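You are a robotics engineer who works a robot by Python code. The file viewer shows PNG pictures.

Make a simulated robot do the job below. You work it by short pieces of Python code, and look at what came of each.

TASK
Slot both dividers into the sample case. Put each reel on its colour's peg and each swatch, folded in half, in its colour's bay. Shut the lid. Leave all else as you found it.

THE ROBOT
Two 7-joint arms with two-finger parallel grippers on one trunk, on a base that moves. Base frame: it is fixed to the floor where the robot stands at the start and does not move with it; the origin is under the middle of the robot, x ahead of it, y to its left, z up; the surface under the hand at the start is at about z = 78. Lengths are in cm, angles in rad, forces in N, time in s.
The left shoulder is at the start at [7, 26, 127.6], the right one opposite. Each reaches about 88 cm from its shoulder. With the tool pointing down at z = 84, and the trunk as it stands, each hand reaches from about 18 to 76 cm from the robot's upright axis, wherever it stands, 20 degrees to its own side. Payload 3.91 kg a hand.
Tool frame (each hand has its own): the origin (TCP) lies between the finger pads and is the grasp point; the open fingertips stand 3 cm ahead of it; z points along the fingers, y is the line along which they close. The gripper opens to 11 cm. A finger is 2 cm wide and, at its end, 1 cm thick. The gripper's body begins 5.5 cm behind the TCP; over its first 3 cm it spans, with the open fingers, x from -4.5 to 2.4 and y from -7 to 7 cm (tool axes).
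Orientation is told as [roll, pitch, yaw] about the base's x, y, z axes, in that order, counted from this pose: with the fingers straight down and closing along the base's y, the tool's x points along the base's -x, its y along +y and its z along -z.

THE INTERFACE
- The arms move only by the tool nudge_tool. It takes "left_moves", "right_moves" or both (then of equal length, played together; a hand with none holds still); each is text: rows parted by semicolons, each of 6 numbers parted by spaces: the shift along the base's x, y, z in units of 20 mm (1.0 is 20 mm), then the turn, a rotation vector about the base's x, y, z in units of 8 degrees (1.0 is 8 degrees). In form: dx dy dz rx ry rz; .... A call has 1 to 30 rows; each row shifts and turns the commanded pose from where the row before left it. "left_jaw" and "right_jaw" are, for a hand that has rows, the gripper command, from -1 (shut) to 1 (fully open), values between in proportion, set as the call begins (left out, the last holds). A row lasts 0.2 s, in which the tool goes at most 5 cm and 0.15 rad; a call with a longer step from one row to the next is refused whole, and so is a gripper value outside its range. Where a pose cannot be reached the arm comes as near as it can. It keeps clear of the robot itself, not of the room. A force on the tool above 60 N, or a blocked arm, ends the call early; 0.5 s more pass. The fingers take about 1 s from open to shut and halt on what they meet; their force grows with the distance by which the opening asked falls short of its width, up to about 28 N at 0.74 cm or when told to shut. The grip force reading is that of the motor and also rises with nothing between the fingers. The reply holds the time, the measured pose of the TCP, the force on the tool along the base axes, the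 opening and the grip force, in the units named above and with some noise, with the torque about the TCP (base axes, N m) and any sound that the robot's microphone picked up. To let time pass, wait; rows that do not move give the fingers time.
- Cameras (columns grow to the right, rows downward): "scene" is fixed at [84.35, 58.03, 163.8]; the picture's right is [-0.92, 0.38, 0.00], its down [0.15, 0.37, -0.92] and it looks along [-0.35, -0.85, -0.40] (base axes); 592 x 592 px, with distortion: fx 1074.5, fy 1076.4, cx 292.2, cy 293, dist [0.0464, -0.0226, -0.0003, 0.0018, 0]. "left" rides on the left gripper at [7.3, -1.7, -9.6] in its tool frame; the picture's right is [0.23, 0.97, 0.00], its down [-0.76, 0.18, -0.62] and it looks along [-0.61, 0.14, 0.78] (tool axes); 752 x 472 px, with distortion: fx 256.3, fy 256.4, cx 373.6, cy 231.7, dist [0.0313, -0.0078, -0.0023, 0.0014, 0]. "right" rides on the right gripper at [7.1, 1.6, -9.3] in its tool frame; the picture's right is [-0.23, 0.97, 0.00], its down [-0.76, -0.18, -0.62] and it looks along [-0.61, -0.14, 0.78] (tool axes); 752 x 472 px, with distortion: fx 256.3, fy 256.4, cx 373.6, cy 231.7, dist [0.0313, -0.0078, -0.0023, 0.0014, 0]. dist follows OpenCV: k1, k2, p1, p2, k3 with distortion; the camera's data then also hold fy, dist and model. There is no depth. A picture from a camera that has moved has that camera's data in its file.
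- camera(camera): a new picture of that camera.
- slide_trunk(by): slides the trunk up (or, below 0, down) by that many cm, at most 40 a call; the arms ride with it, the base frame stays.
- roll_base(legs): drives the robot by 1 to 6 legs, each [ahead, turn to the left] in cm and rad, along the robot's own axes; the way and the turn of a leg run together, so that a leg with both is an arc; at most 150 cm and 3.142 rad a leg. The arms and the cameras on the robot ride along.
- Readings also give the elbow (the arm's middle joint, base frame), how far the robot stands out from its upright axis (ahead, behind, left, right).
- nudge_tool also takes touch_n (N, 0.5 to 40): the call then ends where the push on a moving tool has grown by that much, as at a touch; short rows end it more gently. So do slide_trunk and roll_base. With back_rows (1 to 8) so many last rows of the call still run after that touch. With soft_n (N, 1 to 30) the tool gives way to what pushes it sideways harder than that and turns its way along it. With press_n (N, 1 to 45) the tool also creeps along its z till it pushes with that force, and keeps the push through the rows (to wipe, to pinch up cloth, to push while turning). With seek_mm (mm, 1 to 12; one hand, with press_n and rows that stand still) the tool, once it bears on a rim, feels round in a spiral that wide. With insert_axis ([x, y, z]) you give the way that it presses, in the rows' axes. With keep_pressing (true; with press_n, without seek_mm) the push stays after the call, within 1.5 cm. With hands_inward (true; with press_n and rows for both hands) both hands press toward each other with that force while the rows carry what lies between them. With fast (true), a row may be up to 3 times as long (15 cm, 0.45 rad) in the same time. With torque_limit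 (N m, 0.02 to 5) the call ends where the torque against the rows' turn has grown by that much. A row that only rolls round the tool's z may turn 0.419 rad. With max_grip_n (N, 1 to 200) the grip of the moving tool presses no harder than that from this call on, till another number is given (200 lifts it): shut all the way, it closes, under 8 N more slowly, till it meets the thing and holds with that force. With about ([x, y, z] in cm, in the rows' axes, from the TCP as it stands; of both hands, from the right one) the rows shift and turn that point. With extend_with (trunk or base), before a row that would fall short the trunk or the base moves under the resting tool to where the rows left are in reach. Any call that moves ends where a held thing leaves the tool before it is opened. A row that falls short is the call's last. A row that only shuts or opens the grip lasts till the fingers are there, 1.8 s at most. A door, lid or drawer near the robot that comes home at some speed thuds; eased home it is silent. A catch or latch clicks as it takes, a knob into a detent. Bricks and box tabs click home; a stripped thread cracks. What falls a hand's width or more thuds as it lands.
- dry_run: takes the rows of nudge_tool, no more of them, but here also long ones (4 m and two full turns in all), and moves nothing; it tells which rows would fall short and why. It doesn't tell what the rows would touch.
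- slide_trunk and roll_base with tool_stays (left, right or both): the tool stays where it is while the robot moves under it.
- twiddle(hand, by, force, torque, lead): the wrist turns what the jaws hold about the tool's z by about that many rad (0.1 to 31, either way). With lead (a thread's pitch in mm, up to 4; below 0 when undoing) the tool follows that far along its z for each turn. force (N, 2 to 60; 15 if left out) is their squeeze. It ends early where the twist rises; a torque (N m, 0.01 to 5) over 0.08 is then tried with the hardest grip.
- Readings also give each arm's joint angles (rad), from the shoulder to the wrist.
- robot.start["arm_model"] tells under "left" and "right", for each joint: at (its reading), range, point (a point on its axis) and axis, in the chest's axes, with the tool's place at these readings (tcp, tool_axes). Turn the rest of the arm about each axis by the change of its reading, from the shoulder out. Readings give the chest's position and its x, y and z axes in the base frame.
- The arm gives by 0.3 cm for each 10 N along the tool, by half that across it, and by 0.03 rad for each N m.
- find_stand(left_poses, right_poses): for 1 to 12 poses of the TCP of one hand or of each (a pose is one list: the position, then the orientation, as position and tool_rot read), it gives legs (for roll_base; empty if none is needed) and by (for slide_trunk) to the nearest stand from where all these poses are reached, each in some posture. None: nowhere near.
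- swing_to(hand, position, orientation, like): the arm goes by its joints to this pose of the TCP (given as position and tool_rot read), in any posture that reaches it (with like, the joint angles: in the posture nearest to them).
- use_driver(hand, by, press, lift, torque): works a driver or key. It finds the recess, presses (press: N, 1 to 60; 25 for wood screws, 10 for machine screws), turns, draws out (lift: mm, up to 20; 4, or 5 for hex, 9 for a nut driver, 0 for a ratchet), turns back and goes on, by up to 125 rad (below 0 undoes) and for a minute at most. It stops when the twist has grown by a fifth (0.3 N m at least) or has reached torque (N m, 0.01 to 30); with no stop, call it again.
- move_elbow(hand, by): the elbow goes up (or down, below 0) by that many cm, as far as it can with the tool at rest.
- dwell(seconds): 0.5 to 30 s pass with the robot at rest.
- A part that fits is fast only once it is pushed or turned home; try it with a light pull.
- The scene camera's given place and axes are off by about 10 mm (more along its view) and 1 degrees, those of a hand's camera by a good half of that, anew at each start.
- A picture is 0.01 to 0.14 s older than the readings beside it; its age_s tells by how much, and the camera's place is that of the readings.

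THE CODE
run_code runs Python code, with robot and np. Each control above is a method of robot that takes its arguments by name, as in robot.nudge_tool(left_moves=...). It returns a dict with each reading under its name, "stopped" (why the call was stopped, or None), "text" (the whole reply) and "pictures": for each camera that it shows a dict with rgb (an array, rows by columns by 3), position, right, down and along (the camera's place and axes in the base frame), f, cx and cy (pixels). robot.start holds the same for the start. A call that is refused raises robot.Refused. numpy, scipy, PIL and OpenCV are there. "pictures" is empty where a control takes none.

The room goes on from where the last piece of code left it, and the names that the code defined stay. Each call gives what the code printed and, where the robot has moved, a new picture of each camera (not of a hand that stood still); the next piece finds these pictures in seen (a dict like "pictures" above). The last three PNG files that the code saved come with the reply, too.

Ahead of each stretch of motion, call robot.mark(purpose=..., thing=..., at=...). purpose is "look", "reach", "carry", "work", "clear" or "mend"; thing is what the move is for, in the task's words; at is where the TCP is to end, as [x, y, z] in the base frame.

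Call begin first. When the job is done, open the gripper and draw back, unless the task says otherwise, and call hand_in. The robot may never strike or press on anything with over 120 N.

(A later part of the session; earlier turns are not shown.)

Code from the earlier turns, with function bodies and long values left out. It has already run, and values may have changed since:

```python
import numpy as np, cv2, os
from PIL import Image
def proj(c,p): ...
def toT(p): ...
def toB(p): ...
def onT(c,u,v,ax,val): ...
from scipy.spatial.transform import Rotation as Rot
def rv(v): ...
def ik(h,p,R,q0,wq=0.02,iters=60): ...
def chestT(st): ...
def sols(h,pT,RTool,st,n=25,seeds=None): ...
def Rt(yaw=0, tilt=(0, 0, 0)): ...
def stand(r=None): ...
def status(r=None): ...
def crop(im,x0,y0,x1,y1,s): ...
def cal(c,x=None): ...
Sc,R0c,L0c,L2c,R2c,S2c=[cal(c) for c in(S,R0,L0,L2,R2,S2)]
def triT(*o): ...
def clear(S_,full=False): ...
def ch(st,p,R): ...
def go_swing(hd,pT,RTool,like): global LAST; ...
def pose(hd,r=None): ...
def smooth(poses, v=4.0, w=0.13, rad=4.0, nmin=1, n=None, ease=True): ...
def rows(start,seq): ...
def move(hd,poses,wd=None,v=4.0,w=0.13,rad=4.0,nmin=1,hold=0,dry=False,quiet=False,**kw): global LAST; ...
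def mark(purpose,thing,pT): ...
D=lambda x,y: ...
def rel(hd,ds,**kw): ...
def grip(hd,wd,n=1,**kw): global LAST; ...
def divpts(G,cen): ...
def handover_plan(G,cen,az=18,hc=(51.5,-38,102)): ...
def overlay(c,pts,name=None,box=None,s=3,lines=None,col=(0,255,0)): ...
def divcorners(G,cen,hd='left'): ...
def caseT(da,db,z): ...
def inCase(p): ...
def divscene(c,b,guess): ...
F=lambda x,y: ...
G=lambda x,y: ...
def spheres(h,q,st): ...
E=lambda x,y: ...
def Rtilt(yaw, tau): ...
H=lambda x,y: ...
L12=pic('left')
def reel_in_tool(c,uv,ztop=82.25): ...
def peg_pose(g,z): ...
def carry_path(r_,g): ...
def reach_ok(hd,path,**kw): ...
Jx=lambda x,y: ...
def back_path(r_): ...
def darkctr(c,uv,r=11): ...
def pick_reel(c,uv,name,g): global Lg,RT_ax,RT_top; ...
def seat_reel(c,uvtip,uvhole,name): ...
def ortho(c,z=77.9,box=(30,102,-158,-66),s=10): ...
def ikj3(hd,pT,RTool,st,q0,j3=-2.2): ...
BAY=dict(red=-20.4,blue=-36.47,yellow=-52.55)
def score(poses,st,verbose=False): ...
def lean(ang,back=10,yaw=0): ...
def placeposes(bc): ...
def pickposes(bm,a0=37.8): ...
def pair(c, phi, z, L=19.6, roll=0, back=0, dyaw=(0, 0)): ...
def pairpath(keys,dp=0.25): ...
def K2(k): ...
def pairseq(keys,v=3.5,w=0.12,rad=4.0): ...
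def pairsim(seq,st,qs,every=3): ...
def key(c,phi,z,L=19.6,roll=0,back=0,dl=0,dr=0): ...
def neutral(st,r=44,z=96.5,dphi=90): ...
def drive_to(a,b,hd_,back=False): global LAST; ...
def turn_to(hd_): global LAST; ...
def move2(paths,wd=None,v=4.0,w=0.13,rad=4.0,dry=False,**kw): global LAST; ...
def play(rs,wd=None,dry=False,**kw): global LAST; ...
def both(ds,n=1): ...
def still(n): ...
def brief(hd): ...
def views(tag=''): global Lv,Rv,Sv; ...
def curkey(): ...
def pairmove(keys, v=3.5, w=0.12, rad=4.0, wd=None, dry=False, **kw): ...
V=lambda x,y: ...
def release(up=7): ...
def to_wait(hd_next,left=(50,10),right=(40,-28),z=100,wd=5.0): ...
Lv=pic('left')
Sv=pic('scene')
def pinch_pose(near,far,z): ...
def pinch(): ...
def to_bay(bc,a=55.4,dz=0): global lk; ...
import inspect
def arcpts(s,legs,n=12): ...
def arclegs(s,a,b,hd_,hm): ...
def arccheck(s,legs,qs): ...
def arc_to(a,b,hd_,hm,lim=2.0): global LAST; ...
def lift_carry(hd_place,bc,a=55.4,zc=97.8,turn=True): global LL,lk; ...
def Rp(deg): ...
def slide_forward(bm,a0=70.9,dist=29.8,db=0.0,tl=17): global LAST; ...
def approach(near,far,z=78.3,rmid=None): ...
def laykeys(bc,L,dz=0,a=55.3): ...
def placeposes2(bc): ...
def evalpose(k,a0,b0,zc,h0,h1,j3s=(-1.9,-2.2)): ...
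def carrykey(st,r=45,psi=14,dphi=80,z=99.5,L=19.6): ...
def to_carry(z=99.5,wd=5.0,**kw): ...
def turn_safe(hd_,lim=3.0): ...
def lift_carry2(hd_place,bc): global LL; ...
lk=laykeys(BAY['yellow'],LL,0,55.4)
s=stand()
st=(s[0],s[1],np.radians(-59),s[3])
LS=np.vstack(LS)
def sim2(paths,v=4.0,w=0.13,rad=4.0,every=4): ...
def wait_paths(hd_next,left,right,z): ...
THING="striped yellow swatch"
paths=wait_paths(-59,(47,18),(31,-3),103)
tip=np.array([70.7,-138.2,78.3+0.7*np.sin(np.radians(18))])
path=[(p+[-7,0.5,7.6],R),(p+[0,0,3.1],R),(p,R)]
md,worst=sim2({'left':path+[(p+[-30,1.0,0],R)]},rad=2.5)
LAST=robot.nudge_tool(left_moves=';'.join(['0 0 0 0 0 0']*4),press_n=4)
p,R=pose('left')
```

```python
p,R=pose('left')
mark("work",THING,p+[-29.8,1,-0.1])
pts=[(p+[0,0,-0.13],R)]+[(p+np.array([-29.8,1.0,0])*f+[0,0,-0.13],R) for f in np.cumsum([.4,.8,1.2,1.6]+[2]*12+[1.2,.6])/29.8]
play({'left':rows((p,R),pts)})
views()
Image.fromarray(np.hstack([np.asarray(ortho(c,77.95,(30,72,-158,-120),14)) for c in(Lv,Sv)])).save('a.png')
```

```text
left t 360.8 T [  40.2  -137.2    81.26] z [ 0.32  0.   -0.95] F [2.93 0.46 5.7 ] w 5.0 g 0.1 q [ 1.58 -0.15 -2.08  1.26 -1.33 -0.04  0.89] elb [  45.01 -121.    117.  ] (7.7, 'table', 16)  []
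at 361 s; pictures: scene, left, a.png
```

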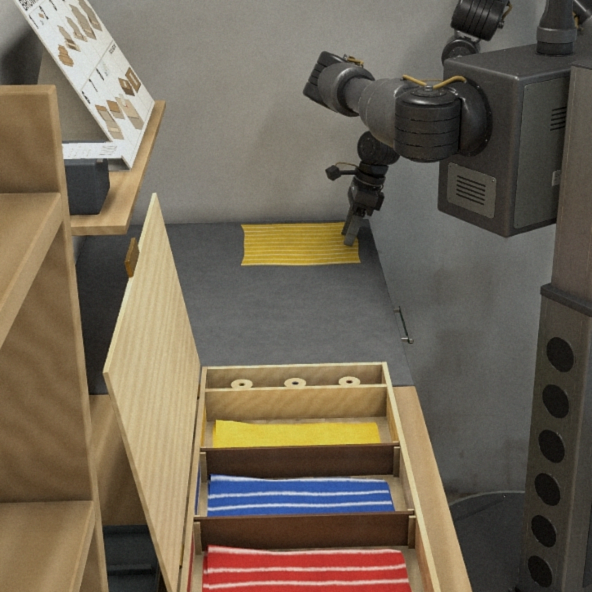

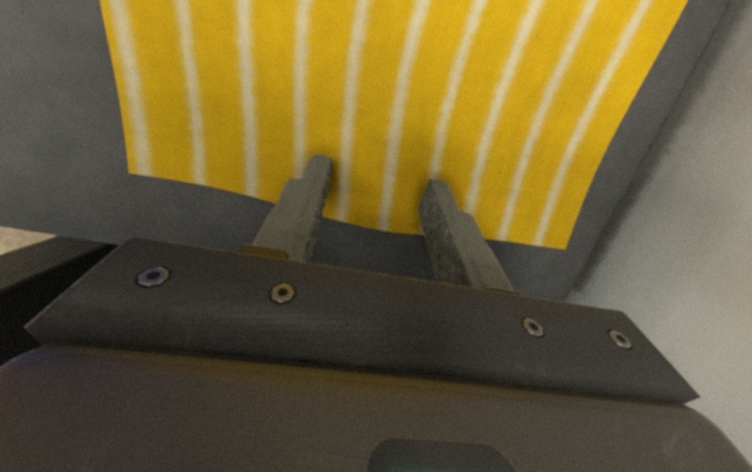

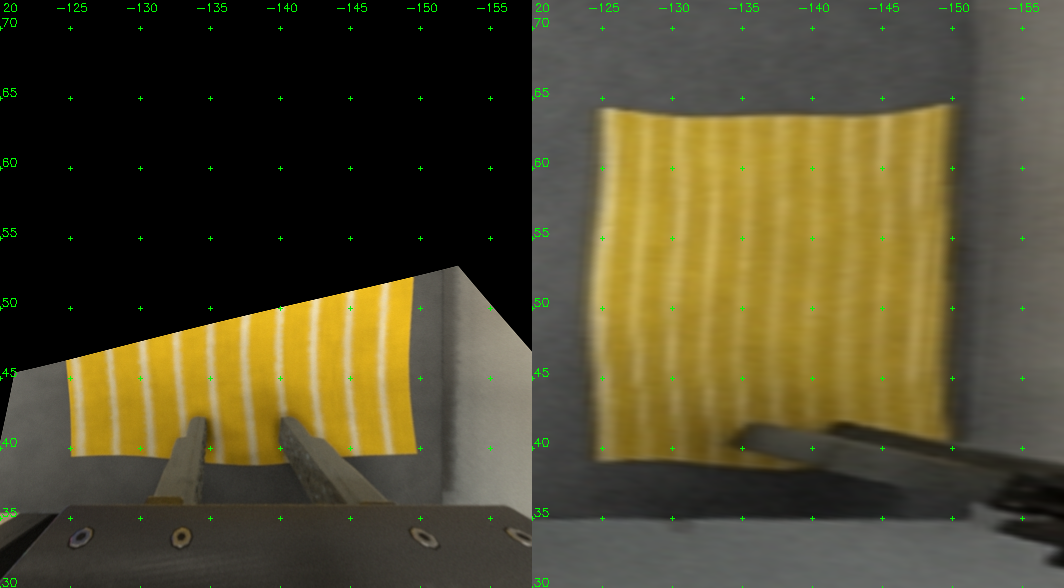

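```python
ps=K2(np.array(pinch_pose((41.4,-137.3),(61.0,-137.6),78.3)))
pl,Rl=pose('left');pt,Rtl=ps['left'];off=np.array([0.22,0,0.17])
paths={'left':[(pl+[0.7,0,3.5],Rl),(pt+off+[-1,0,3.6],Rtl),(pt+off,Rtl)]}
pr_,Rr=pose('right');pt,Rtr=ps['right']
paths['right']=[(pr_+[6,-3,-3.5],Rtr),(pt+[-1,1,6],Rtr),ps['right']]
md,worst=sim2(paths,v=3.8,rad=2.5,every=2)
assert md>2.5 and min(v[0] for v in worst.values())>4.5
mark("reach",THING,ps['left'][0]);move2(paths,wd=5.0,v=3.8,rad=2.5)
views()
Image.fromarray(np.hstack([np.asarray(ortho(c,77.95,(30,72,-158,-120),14)) for c in(Lv,Rv)])).save('a.png')
```

```text
0  ok [ 1.61 -0.15 -2.07  1.28 -1.34 -0.03  0.89] ok [ 2.16  0.   -1.77  2.27 -1.05  0.33 -0.3 ] 2.7
2  ok [ 1.65 -0.04 -2.05  1.31 -1.32  0.01  0.8 ] ok [ 2.06 -0.05 -1.87  2.04 -1.06  0.3  -0.47] 1.1
4  ok [ 1.66  0.08 -2.06  1.26 -1.25  0.08  0.63] ok [ 1.97 -0.1  -1.99  1.79 -1.04  0.29 -0.67] 1.1
6  ok [ 1.65  0.16 -2.08  1.14 -1.19  0.19  0.44] ok [ 1.88 -0.18 -2.1   1.5  -1.    0.34 -0.87] 1.1
8  ok [ 1.62  0.18 -2.13  0.93 -1.15  0.35  0.24] ok [ 1.75 -0.29 -2.23  1.16 -0.96  0.43 -1.04] 4.4
10  ok [ 1.56  0.15 -2.18  0.8  -1.1   0.4   0.18] ok [ 1.65 -0.34 -2.31  1.01 -0.92  0.44 -1.1 ] 4.8
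{} arm-arm 0.5
Traceback (most recent call last):
  File "code120", line 7, in <module>
    assert md>2.5 and min(v[0] for v in worst.values())>4.5
           ^^^^^^^^^^^^^^^^^^^^^^^^^^^^^^^^^^^^^^^^^^^^^^^^
AssertionError
at 361 s; pictures: none, as the robot has not moved
```

```python
def simseq(sq,every=2):
    st=stand();Rc,tc=chestT(st);n=len(next(iter(sq.values())));qs={hd:np.array(LAST[hd+'_joint angles'],float) for hd in('left','right')};md=99;worst={}
    for i in range(n):
        ss={};txt=''
        for hd in qs:
            if hd in sq:
                p,R=sq[hd][i];qs[hd],ok=ik(hd,Rc.T@(p-tc),Rc.T@R,qs[hd]);txt+=' %s %s'%('ok' if ok else 'FAIL',qs[hd])
            ss[hd]=spheres(hd,qs[hd],st)
            for nm,vv in clear(ss[hd],True).items():
                if vv[0]<worst.get((hd,nm),(99,))[0]:worst[(hd,nm)]=(*vv,i)
        D=(np.linalg.norm(ss['left'][:,None,:3]-ss['right'][None,:,:3],axis=2)-ss['left'][:,None,3]-ss['right'][None,:,3]);d=D.min();md=min(md,d)
        if i%every==0 or i==n-1 or 'FAIL' in txt:print(i,txt,round(d,1),np.unravel_index(D.argmin(),D.shape))
    print(worst,'arm-arm',round(md,1));return md,worst
sl=list(smooth([pose('left')]+paths['left'],3.8,0.13,2.5));sr=list(smooth([pose('right')]+paths['right'],3.8,0.13,2.5))
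sr=[pose('right')]*3+sr;sl=sl+[sl[-1]]*(len(sr)-len(sl))
md,worst=simseq({'left':sl,'right':sr})
assert md>2.4 and min([v[0] for v in worst.values()]+[9])>4.5
mark("reach",THING,ps['left'][0]);play({'left':rows(pose('left'),sl),'right':rows(pose('right'),sr)})
views()
Image.fromarray(np.hstack([np.asarray(ortho(c,77.95,(30,72,-158,-120),14)) for c in(Lv,Rv)])).save('a.png')
```

```text
0  ok [ 1.62 -0.14 -2.07  1.29 -1.35 -0.03  0.89] ok [ 2.18  0.02 -1.74  2.33 -1.04  0.34 -0.25] 4.4 (9, 18)
2  ok [ 1.65  0.03 -2.05  1.29 -1.28  0.04  0.71] ok [ 2.18  0.02 -1.74  2.33 -1.04  0.34 -0.25] 10.1 (9, 18)
4  ok [ 1.65  0.16 -2.08  1.14 -1.19  0.19  0.44] ok [ 2.11 -0.02 -1.82  2.16 -1.05  0.31 -0.38] 12.8 (9, 18)
6  ok [ 1.59  0.17 -2.16  0.86 -1.12  0.39  0.2 ] ok [ 2.02 -0.08 -1.93  1.92 -1.05  0.29 -0.57] 12.4 (9, 18)
8  ok [ 1.56  0.15 -2.18  0.8  -1.1   0.4   0.18] ok [ 1.92 -0.14 -2.04  1.65 -1.02  0.31 -0.77] 8.7 (12, 18)
10  ok [ 1.56  0.15 -2.18  0.8  -1.1   0.4   0.18] ok [ 1.82 -0.23 -2.16  1.33 -0.98  0.39 -0.96] 5.8 (12, 18)
12  ok [ 1.56  0.15 -2.18  0.8  -1.1   0.4   0.18] ok [ 1.68 -0.32 -2.29  1.06 -0.93  0.44 -1.08] 5.4 (16, 18)
13  ok [ 1.56  0.15 -2.18  0.8  -1.1   0.4   0.18] ok [ 1.65 -0.34 -2.31  1.01 -0.92  0.44 -1.1 ] 4.8 (16, 18)
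{} arm-arm 4.4
left t 363.9 T [  60.99 -137.58   81.18] z [-0.01 -0.   -1.  ] F [-0.44  0.05  0.5 ] w 5.0 g 0.0 q [ 1.58  0.15 -2.23  0.85 -1.04  0.43  0.23] elb [  55.49 -115.35  116.5 ] (8.5, 'table', 15)  []
right t 363.9 T [  41.45 -137.32   81.22] z [-0.  0. -1.] F [ 0.13 -0.06 -0.5 ] w 4.98 g 0.1 q [ 1.58 -0.32 -2.17  0.94 -1.07  0.36 -1.23] elb [  19.19 -134.99  116.9 ] (8.5, 'table', 17)
at 364 s; pictures: scene, right, left, a.png
```

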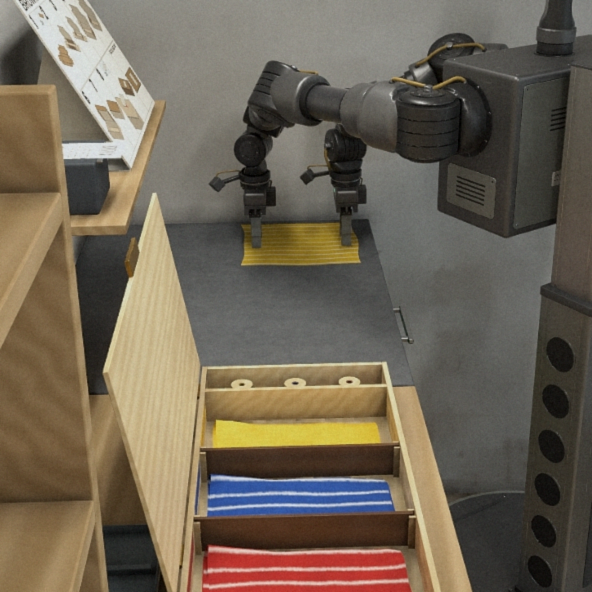

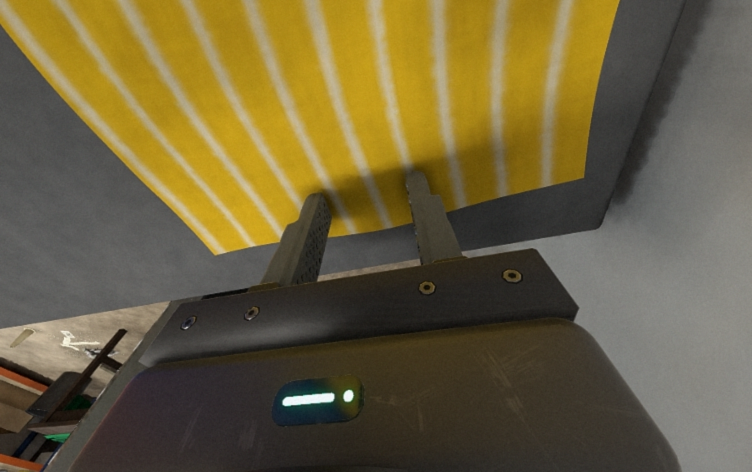

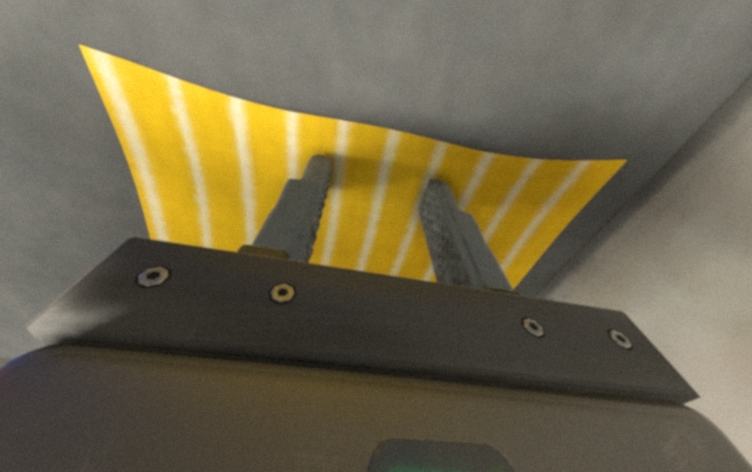

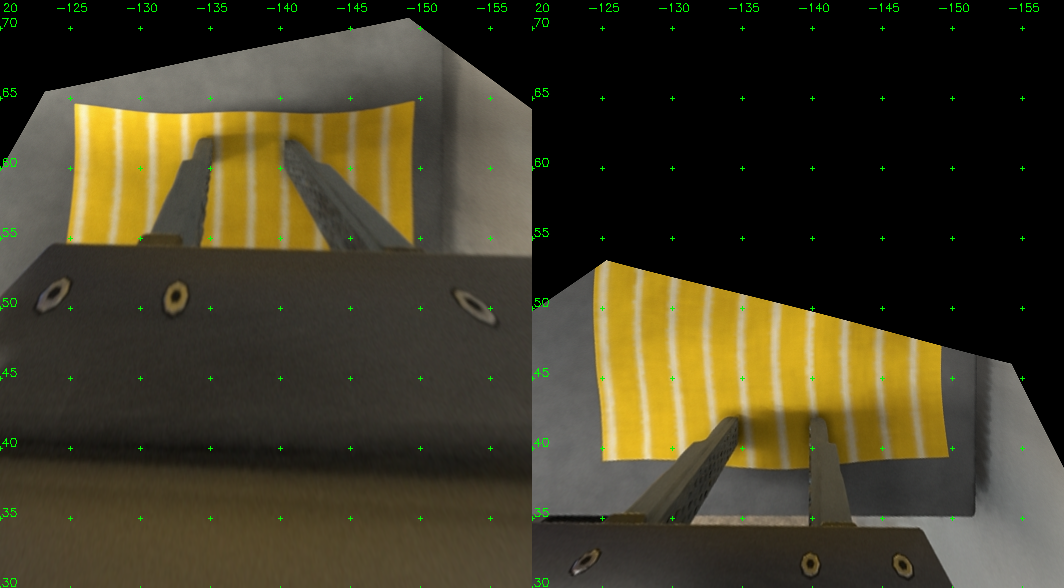

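```python
pinch()
assert LAST['left_grip_width']>0.08 and LAST['right_grip_width']>0.08
lift_carry2(46,BAY['yellow'])
to_bay(BAY['yellow'],55.4,0.35)
```

```text
left t 364.9 T [  60.98 -137.6    81.09] z [-0. -0. -1.] F [-0.36  0.4   6.5 ] w 5.0 g 0.0 q [ 1.57  0.15 -2.23  0.83 -1.04  0.43  0.22] elb [  55.31 -115.42  116.3 ] (8.3, 'table', 15)  []
right t 364.9 T [  41.44 -137.32   81.09] z [ 0.  0. -1.] F [-0.18 -0.39  5.1 ] w 4.98 g 0.1 q [ 1.58 -0.32 -2.17  0.93 -1.07  0.35 -1.23] elb [  19.2  -134.99  116.7 ] (8.4, 'table', 17)  
left t 366.7 T [  60.93 -137.57   81.09] z [-0.01 -0.   -1.  ] F [-0.14  0.37  4.5 ] w 0.18 g 28.0 q [ 1.57  0.15 -2.23  0.83 -1.05  0.43  0.22] elb [  55.31 -115.42  116.3 ] (8.4, 'table', 15)  []
right t 366.7 T [  41.5  -137.23   81.09] z [-0. -0. -1.] F [-1.02  0.15  5.9 ] w 0.18 g 27.5 q [ 1.58 -0.32 -2.17  0.93 -1.07  0.36 -1.23] elb [  19.25 -134.87  116.7 ] (8.4, 'table', 17)  
L 19.422188780945703
0 [  51.21 -137.41   -1.03   79.75]  ok [ 1.61  0.16 -2.22  0.86 -1.07  0.43  0.23] ok [ 1.61 -0.31 -2.15  0.96 -1.09  0.36 -1.22] 4.4
11 [  39.11 -124.14   22.06   99.  ]  ok [ 1.99  0.55 -1.79  2.1  -1.39  0.31  1.37] ok [ 2.02 -0.02 -1.76  1.87 -1.25  0.37 -1.06] 4.4
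{('right', 'wall'): (7.3, 6, 11), ('left', 'wshelf'): (8.0, 6, 11)} arm-arm 4.4
left t 369.8 T [  48.17 -120.53  101.68] z [-0.  0. -1.] F [-0.63 -0.02  0.6 ] w 0.18 g 28.1 q [ 2.12  0.51 -2.    2.12 -1.19  0.33  1.39] elb [  62.04 -102.09  135.1 ] (9.4, 'wshelf', 6)  []
right t 369.8 T [  30.12 -127.9   101.71] z [-0.  0. -1.] F [ 0.23 -0.34 -0.7 ] w 0.18 g 27.6 q [ 2.05 -0.03 -1.82  1.88 -1.18  0.39 -1.04] elb [   9.85 -139.15  135.1 ] (7.8, 'wall', 6)  
legs [[0, 1.8141169618704556]] amax 6.8 amin 6.8 end [  6.85 -93.01   0.8  118.25] {('right', 'wall'): (7.8, 6, -58)}
stand 6.820056700402482 -92.99948831366383 43.85690813968978 118.26 None
left t 378.4 T [ 45.51 -42.98  99.02] z [ 0.05  0.42 -0.9 ] F [0.41 0.05 0.7 ] w 0.18 g 28.0 q [ 1.97 -0.07 -2.15  1.37 -1.29  0.13  2.17] elb [ 22.81 -48.68 131.4 ] (18.0, 'case', 15)  []
right t 378.4 T [ 64.84 -43.04  99.07] z [ 0.05  0.42 -0.91] F [-0.2   0.25 -0.4 ] w 0.18 g 27.9 q [ 1.82 -0.1  -2.36  0.72 -0.65  0.61 -2.66] elb [ 52.36 -77.21 125.4 ] (4.9, 'lid', 16)
at 379 s; pictures: scene, right, left, a.png
```

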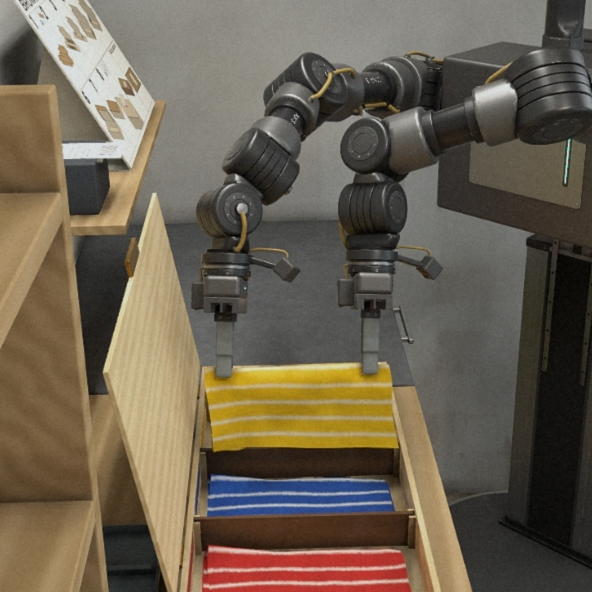

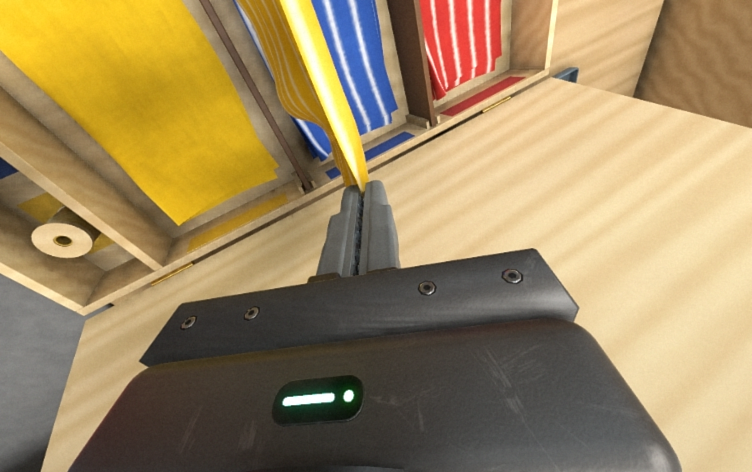

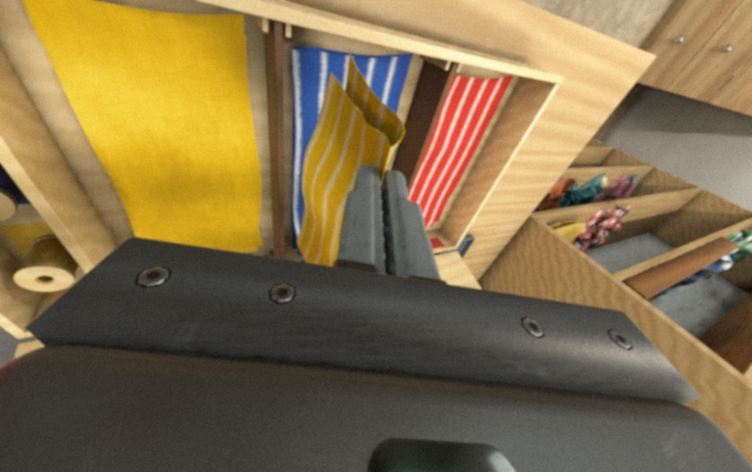

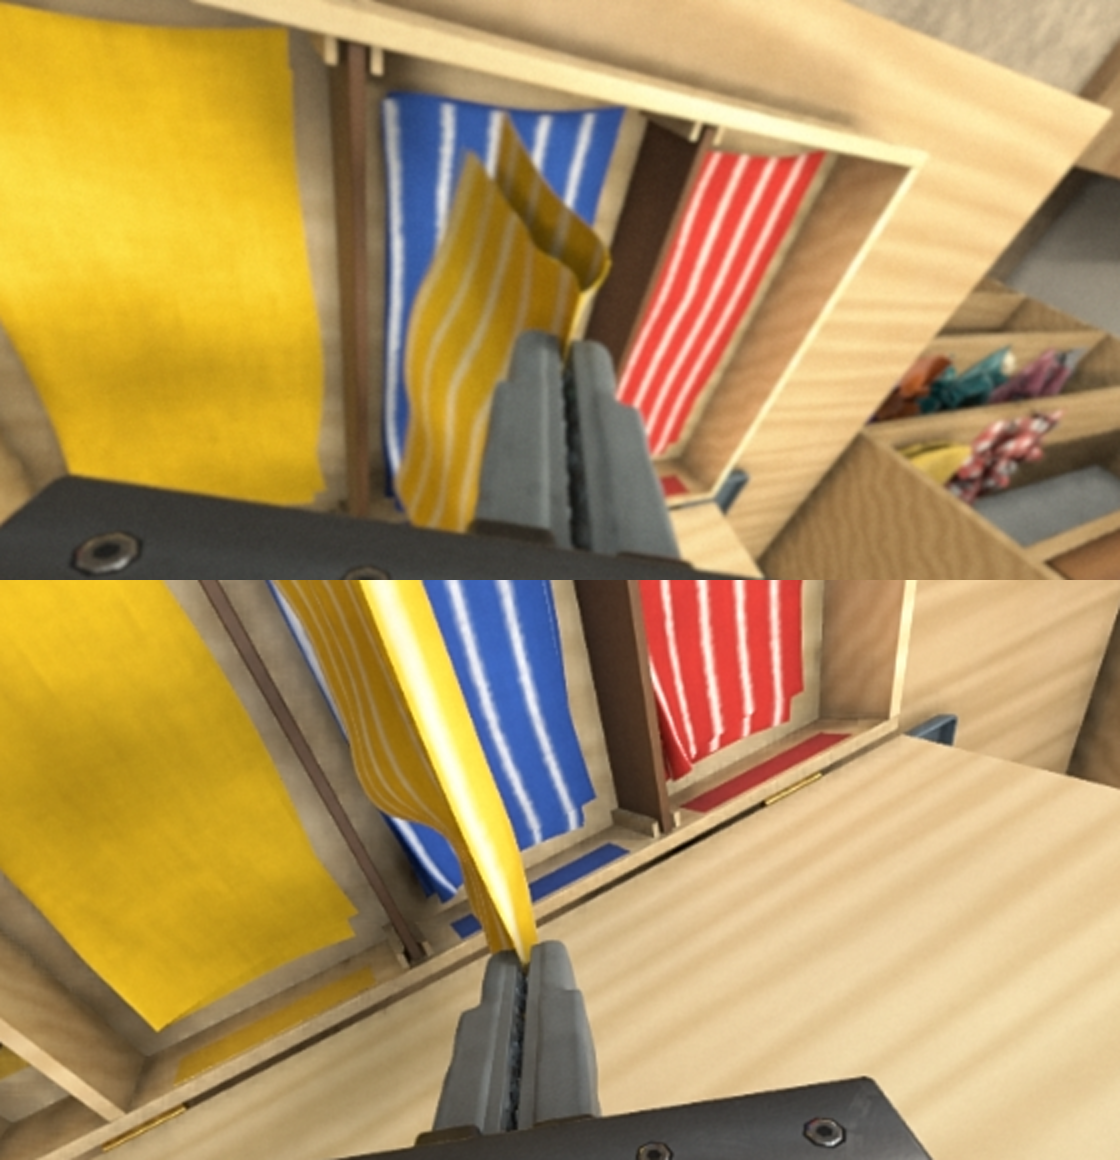

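```python
for k in lk[1:]:k[4]=19.43
pairmove(lk,v=1.5,rad=1.25)
views();Image.fromarray(np.vstack([crop(Lv['rgb'],100,0,660,330,2),crop(Rv['rgb'],100,0,660,330,2)])).save('a.png')
```

```text
left t 384.0 T [ 45.55 -57.34  83.1 ] z [ 0.06  0.27 -0.96] F [ 1.37 -0.23  1.  ] w 0.18 g 27.9 q [ 1.68 -0.23 -2.14  1.41 -1.18 -0.03  2.45] elb [ 27.77 -52.48 120.6 ] (3.0, 'case', 15)  []
right t 384.0 T [ 65.02 -57.5   83.04] z [ 0.05  0.28 -0.96] F [-0.67  0.07 -0.4 ] w 0.18 g 27.4 q [ 1.7   0.21 -2.33  1.27 -0.64  0.18 -2.67] elb [ 60.76 -85.05 121.1 ] (2.0, 'lid', 16)
at 384 s; pictures: scene, right, left, a.png
```

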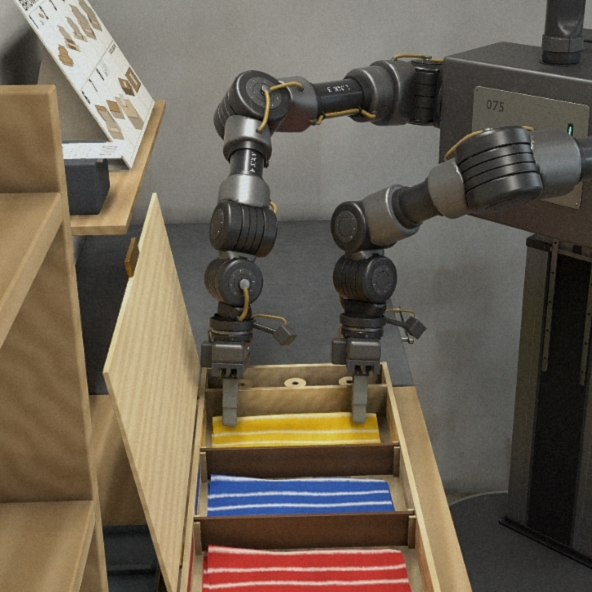

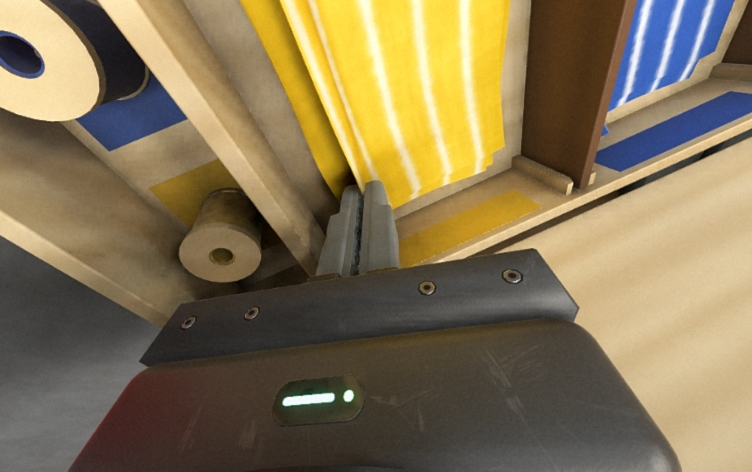

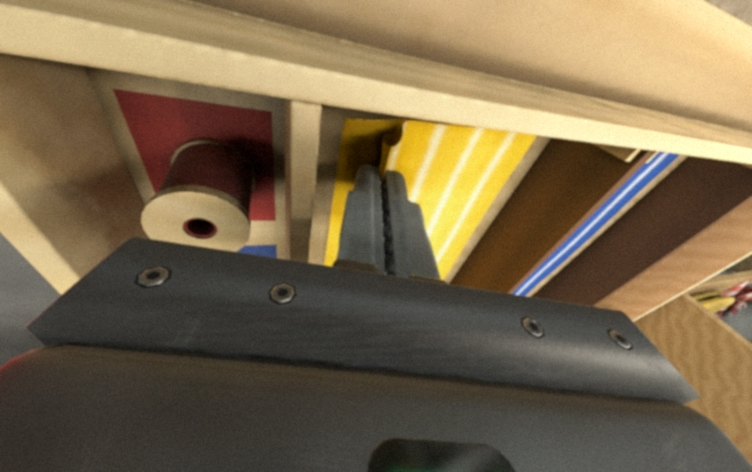

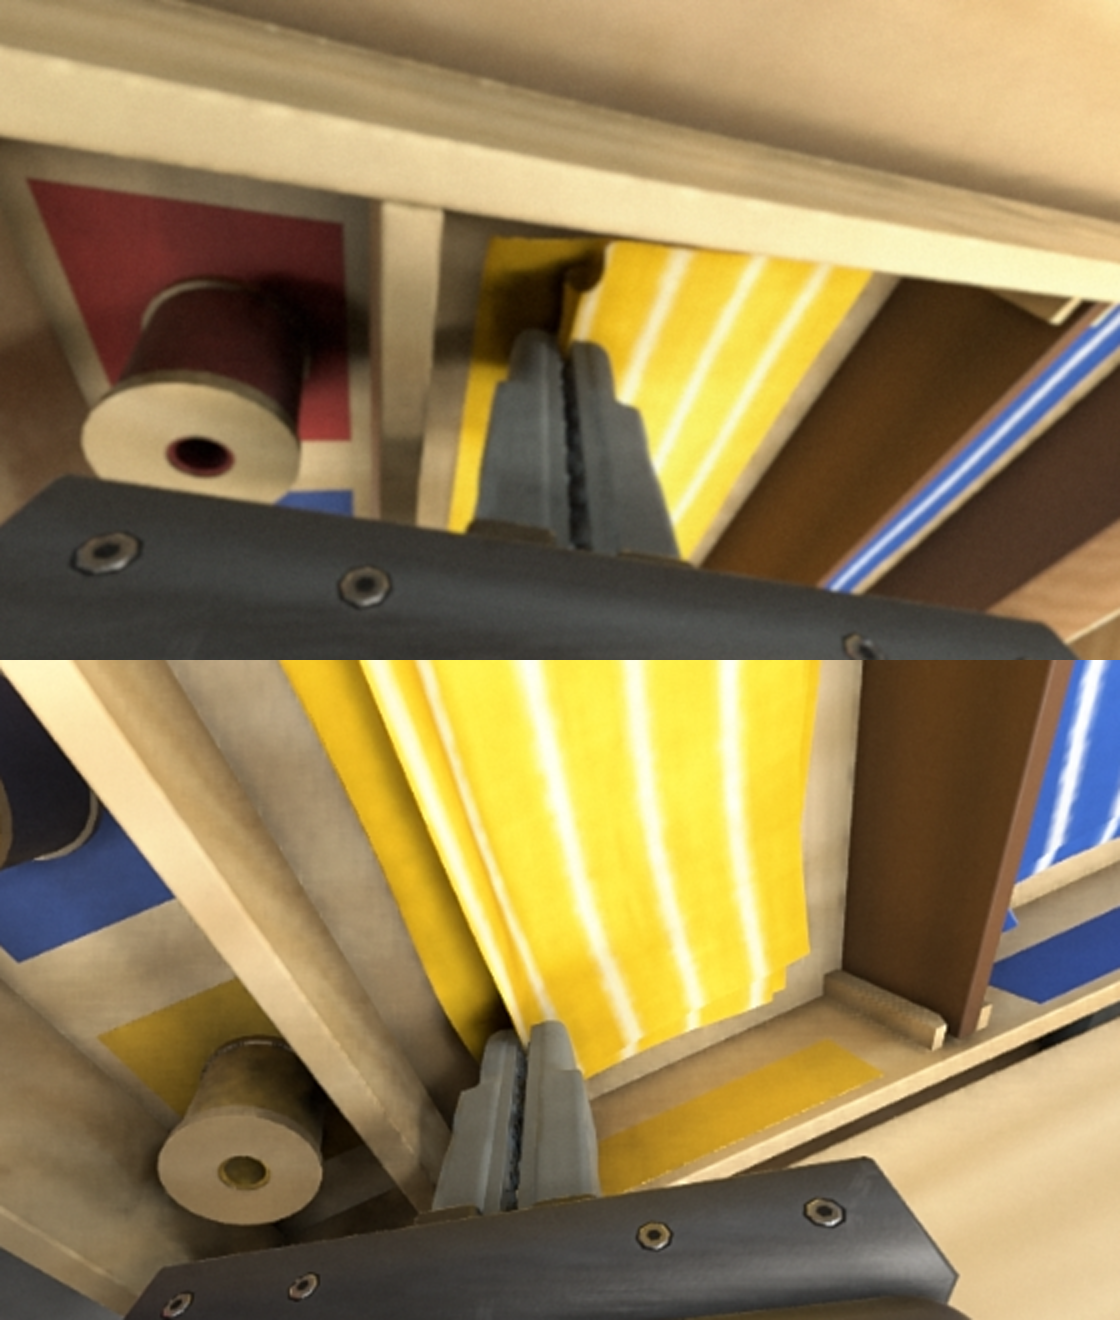

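```python
release(8)
views()
Image.fromarray(np.hstack([np.asarray(ortho(c,78.9,(38,72,-68,-40),20)) for c in(Lv,Rv)])).save('a.png')
Image.fromarray(crop(Sv['rgb'],85,180,225,400,5)).save('b.png')
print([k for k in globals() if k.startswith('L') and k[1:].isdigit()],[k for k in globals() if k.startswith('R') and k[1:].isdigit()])
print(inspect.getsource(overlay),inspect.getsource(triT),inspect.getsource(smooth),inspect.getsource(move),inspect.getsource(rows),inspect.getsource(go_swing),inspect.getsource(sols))
```

```text
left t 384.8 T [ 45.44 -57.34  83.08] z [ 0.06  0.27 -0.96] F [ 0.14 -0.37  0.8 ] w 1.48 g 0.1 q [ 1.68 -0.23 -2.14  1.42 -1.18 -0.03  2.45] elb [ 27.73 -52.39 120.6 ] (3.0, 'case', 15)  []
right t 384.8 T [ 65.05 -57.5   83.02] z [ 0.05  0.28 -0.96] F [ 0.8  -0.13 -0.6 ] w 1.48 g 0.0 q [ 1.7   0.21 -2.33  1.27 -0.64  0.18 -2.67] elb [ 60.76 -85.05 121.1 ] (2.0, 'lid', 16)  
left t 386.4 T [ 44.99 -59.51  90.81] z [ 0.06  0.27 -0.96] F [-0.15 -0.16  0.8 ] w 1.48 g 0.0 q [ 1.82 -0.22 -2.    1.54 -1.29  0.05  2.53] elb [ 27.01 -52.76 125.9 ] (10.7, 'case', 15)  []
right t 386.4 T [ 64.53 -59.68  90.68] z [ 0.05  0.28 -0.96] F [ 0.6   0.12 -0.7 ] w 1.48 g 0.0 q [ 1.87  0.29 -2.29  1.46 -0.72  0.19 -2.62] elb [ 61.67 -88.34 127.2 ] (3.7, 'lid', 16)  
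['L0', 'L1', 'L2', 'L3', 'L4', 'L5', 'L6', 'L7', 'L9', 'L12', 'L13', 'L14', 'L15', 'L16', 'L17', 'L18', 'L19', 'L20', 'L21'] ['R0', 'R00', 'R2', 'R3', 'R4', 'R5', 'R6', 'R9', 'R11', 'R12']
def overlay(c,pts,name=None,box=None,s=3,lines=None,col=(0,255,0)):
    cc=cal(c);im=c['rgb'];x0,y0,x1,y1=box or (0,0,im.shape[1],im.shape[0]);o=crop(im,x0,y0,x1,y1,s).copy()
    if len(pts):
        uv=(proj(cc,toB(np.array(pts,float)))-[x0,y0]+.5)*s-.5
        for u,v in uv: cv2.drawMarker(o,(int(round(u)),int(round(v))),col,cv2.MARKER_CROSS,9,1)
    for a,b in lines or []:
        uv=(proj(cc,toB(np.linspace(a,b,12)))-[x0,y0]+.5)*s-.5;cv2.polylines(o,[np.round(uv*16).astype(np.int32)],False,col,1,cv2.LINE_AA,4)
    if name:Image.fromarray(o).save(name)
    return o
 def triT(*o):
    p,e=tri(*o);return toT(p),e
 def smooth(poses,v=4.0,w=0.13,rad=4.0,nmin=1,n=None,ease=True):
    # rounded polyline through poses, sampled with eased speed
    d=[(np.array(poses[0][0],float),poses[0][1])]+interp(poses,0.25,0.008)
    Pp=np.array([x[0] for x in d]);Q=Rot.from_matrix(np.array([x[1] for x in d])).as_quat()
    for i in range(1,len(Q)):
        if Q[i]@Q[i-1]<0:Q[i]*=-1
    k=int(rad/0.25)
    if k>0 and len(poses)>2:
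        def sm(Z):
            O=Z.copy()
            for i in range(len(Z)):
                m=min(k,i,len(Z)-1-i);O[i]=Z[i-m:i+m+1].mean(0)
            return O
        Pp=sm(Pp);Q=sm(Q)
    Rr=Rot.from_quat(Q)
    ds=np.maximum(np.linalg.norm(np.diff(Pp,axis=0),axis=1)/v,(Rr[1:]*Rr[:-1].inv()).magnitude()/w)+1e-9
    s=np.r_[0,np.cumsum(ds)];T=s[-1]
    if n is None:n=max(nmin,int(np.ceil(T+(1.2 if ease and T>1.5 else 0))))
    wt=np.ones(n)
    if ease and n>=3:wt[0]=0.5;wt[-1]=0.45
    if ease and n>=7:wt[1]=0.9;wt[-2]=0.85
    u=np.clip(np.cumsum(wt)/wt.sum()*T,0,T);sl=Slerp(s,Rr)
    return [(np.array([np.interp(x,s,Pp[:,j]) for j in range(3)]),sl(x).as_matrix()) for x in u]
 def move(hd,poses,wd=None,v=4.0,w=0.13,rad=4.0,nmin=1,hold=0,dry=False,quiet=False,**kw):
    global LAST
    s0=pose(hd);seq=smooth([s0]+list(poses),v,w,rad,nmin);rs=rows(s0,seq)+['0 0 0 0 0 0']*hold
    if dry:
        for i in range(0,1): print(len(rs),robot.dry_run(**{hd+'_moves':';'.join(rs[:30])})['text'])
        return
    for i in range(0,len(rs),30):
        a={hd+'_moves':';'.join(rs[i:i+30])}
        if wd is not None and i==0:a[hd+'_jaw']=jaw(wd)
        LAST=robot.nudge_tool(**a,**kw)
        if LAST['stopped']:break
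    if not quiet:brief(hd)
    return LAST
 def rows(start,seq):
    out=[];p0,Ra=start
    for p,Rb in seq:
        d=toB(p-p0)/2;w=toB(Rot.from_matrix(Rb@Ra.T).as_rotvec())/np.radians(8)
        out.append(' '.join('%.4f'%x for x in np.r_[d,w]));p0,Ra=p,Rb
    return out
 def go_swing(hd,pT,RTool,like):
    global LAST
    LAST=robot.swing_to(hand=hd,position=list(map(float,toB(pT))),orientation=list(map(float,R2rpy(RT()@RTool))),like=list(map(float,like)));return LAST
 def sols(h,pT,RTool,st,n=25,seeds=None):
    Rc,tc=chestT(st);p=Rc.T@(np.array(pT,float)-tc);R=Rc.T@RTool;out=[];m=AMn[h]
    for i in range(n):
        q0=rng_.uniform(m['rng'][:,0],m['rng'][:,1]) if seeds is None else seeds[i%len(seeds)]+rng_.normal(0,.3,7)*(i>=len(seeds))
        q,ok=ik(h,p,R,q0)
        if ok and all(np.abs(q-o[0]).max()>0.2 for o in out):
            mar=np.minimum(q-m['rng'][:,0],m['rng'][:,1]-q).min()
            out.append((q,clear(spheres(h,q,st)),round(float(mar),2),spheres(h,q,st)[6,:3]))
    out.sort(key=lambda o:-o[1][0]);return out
at 386 s; pictures: scene, right, left, a.png, b.png
```

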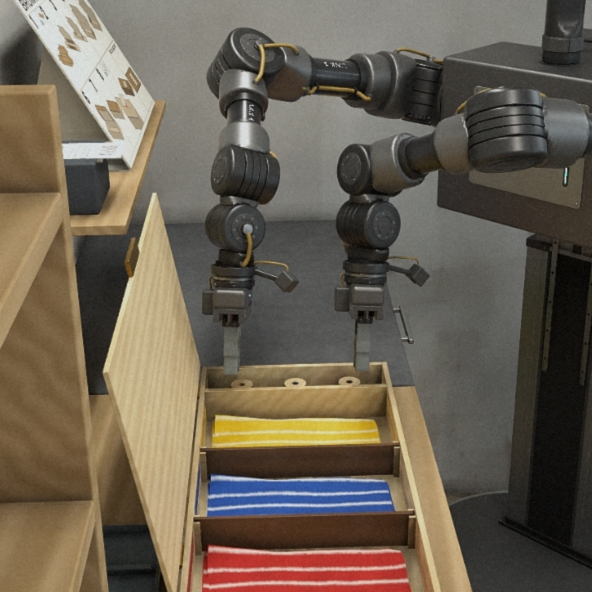

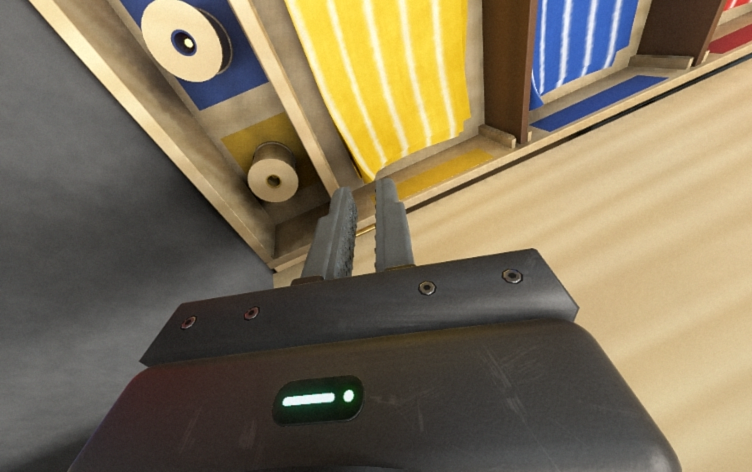

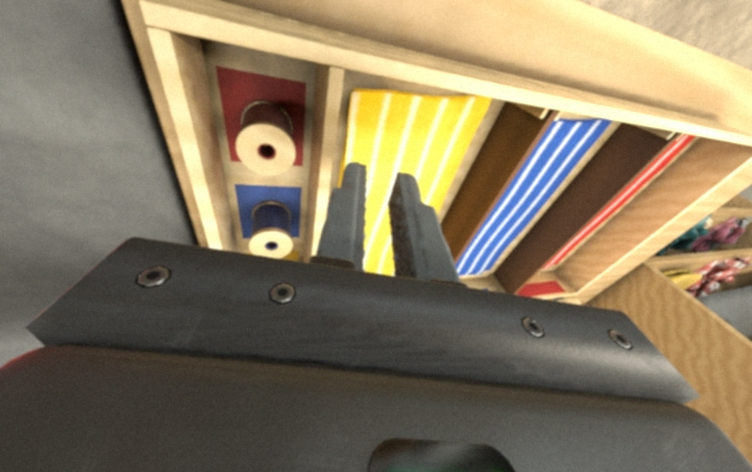

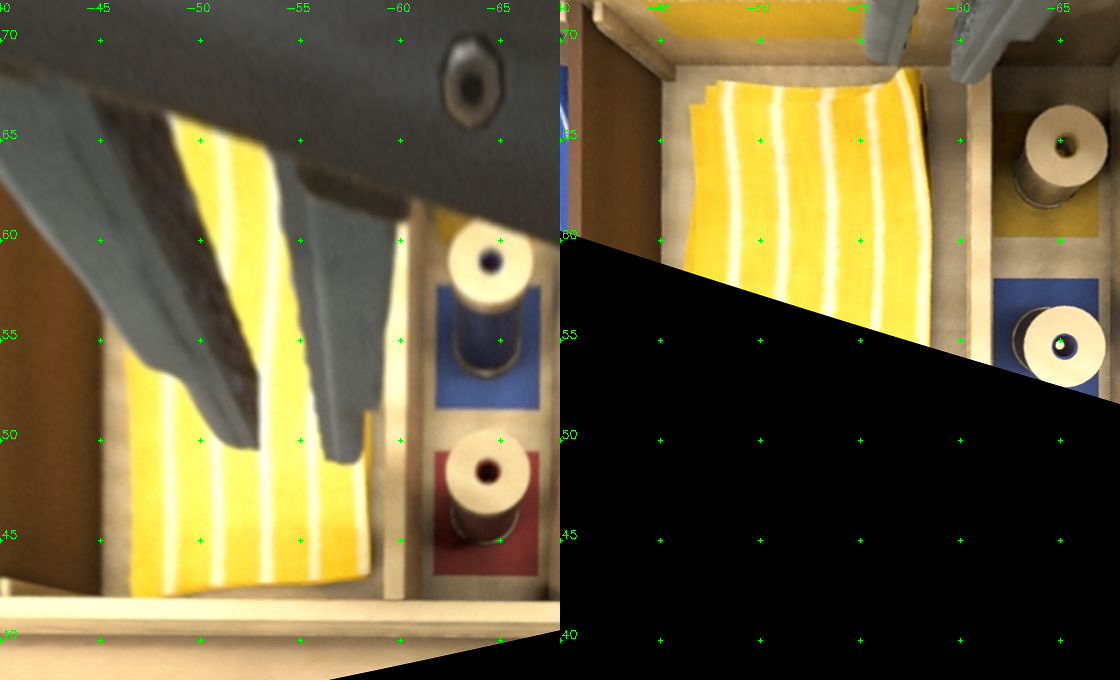

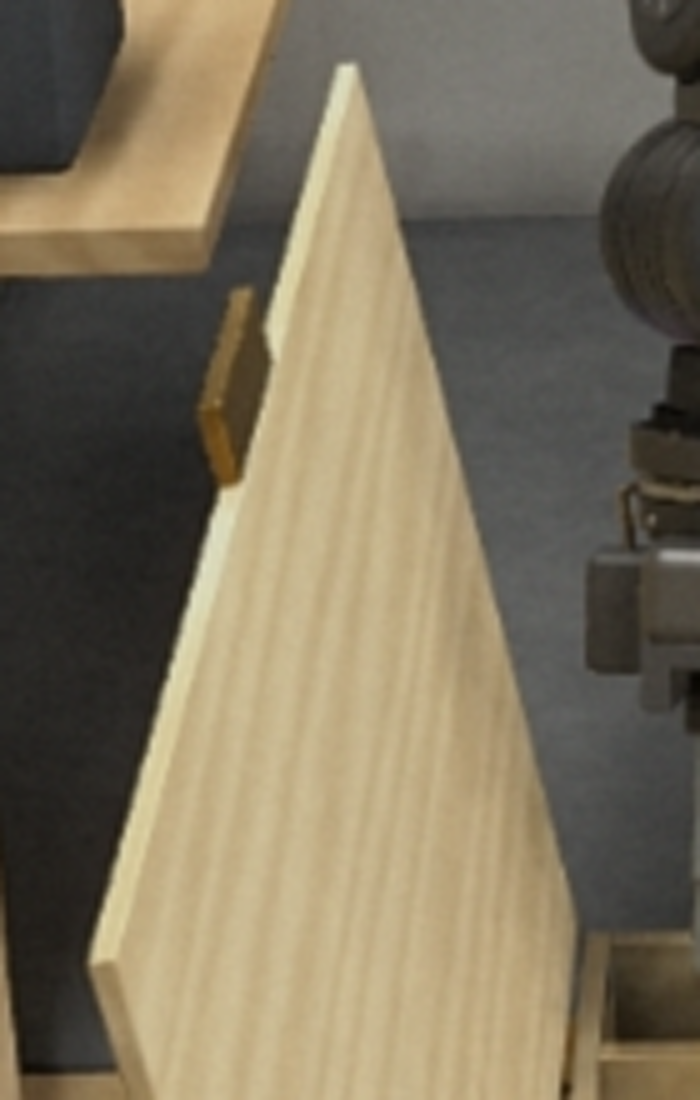

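```python
ims=[]
tabc=np.array([[75.8,-40,115.0]])
for nm in ['L0','L1','L2','L3','L4','L5','L6','L7','L9','L12','L13','L14','L15','L16','L17','L18','L19','L20','L21','R0','R2','R3','R4','R5','R6','R9','R11','R12']:
    c=globals()[nm]
    if not isinstance(c,dict) or 'rgb' not in c:continue
    cc=cal(c);d=toB(tabc[0])-cc['position'];dep=d@cc['along']
    uv=proj(cc,toB(tabc))[0]
    if dep>0 and 0<uv[0]<752 and 0<uv[1]<472:print(nm,uv,dep,toT(cc['position']))
def sp(u,v):return (85+(u+.5)/5-.5,180+(v+.5)/5-.5)
for nm,uv,b in(('topL in',(118,962),-11.9),('topL out',(90,962),-11.9),('topR in',(356,64),-68),('topR out',(337,64),-68),('tab tip L in',(215,407),-36),('tab tip L out',(197,407),-36),('tab base L in',(237,484),-36),('tab base L out',(219,484),-36),('tab tip R in',(251,288),-44),('tab tip R out',(234,288),-44),('tab base R in',(272,360),-44),('lid bottom R in',(577,925),-68)):
    print(nm,onT(Sc,*sp(*uv),1,b))
```

```text
L0 [670.06 256.59] 15.87446411087268 [ 38.68   8.61 132.13]
L2 [360.   459.72] 35.15281863072796 [ 61.3    3.74 123.22]
L3 [170.17 462.56] 35.276853324879696 [ 56.14  10.17 123.21]
L9 [137.69 355.78] 32.38158981166931 [ 64.9    2.84 128.79]
L12 [375.83 110.62] 13.740642167945548 [ 72.43 -34.68 128.8 ]
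R0 [262.35 416.18] 24.273110233857935 [ 46.13 -33.17 123.31]
R2 [612.05 272.07] 22.124474975541325 [  0.04 -62.75 123.42]
topL in [ 75.09 -11.9  113.15]
topL out [ 75.65 -11.9  113.17]
topR in [ 74.96 -68.   113.31]
topR out [ 75.52 -68.   113.33]
tab tip L in [ 75.55 -36.   115.39]
tab tip L out [ 75.98 -36.   115.4 ]
tab base L in [ 75.18 -36.   113.37]
tab base L out [ 75.61 -36.   113.38]
tab tip R in [ 75.49 -44.   115.39]
tab tip R out [ 75.92 -44.   115.41]
tab base R in [ 75.11 -44.   113.42]
lid bottom R in [ 69.89 -68.    84.42]
at 386 s; pictures: none, as the robot has not moved
```

```python
def lidpt(r,n,b,th,H=(69.75,83.95)):  # th: opening angle from shut (deg); r along lid, n normal (outward)
    t=np.radians(th);return np.array([H[0]-r*np.cos(t)+n*np.sin(t),b,H[1]+r*np.sin(t)+n*np.cos(t)])
TH0=100.4
ln=[(lidpt(29.75,0,-68,TH0),lidpt(29.75,0,-11.9,TH0)),(lidpt(29.75,0.6,-68,TH0),lidpt(29.75,0.6,-11.9,TH0))]
for n in(0.1,0.5):ln+=[(lidpt(29.75,n,-36,TH0),lidpt(31.95,n,-36,TH0)),(lidpt(31.95,n,-36,TH0),lidpt(31.95,n,-44,TH0)),(lidpt(31.95,n,-44,TH0),lidpt(29.75,n,-44,TH0))]
ln+=[(lidpt(0,0,-68,TH0),lidpt(29.75,0,-68,TH0)),(lidpt(0,0,-11.9,TH0),lidpt(29.75,0,-11.9,TH0))]
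overlay(L12,[],'a.png',box=(230,20,520,200),s=4,lines=ln)
overlay(Sv,[],'b.png',box=(85,180,225,592),s=3,lines=ln)
Image.fromarray(np.hstack([crop(Rv['rgb'],240,170,480,300,4)])).save('c.png')
print(lidpt(29.75,0,0,TH0),lidpt(31.95,0.1,0,TH0))
```

```text
code33:8: RuntimeWarning: invalid value encountered in cast
  uv=(proj(cc,toB(np.linspace(a,b,12)))-[x0,y0]+.5)*s-.5;cv2.polylines(o,[np.round(uv*16).astype(np.int32)],False,col,1,cv2.LINE_AA,4)
[ 75.12   0.   113.21] [ 75.62   0.   115.36]
at 386 s; pictures: a.png, b.png, c.png
```

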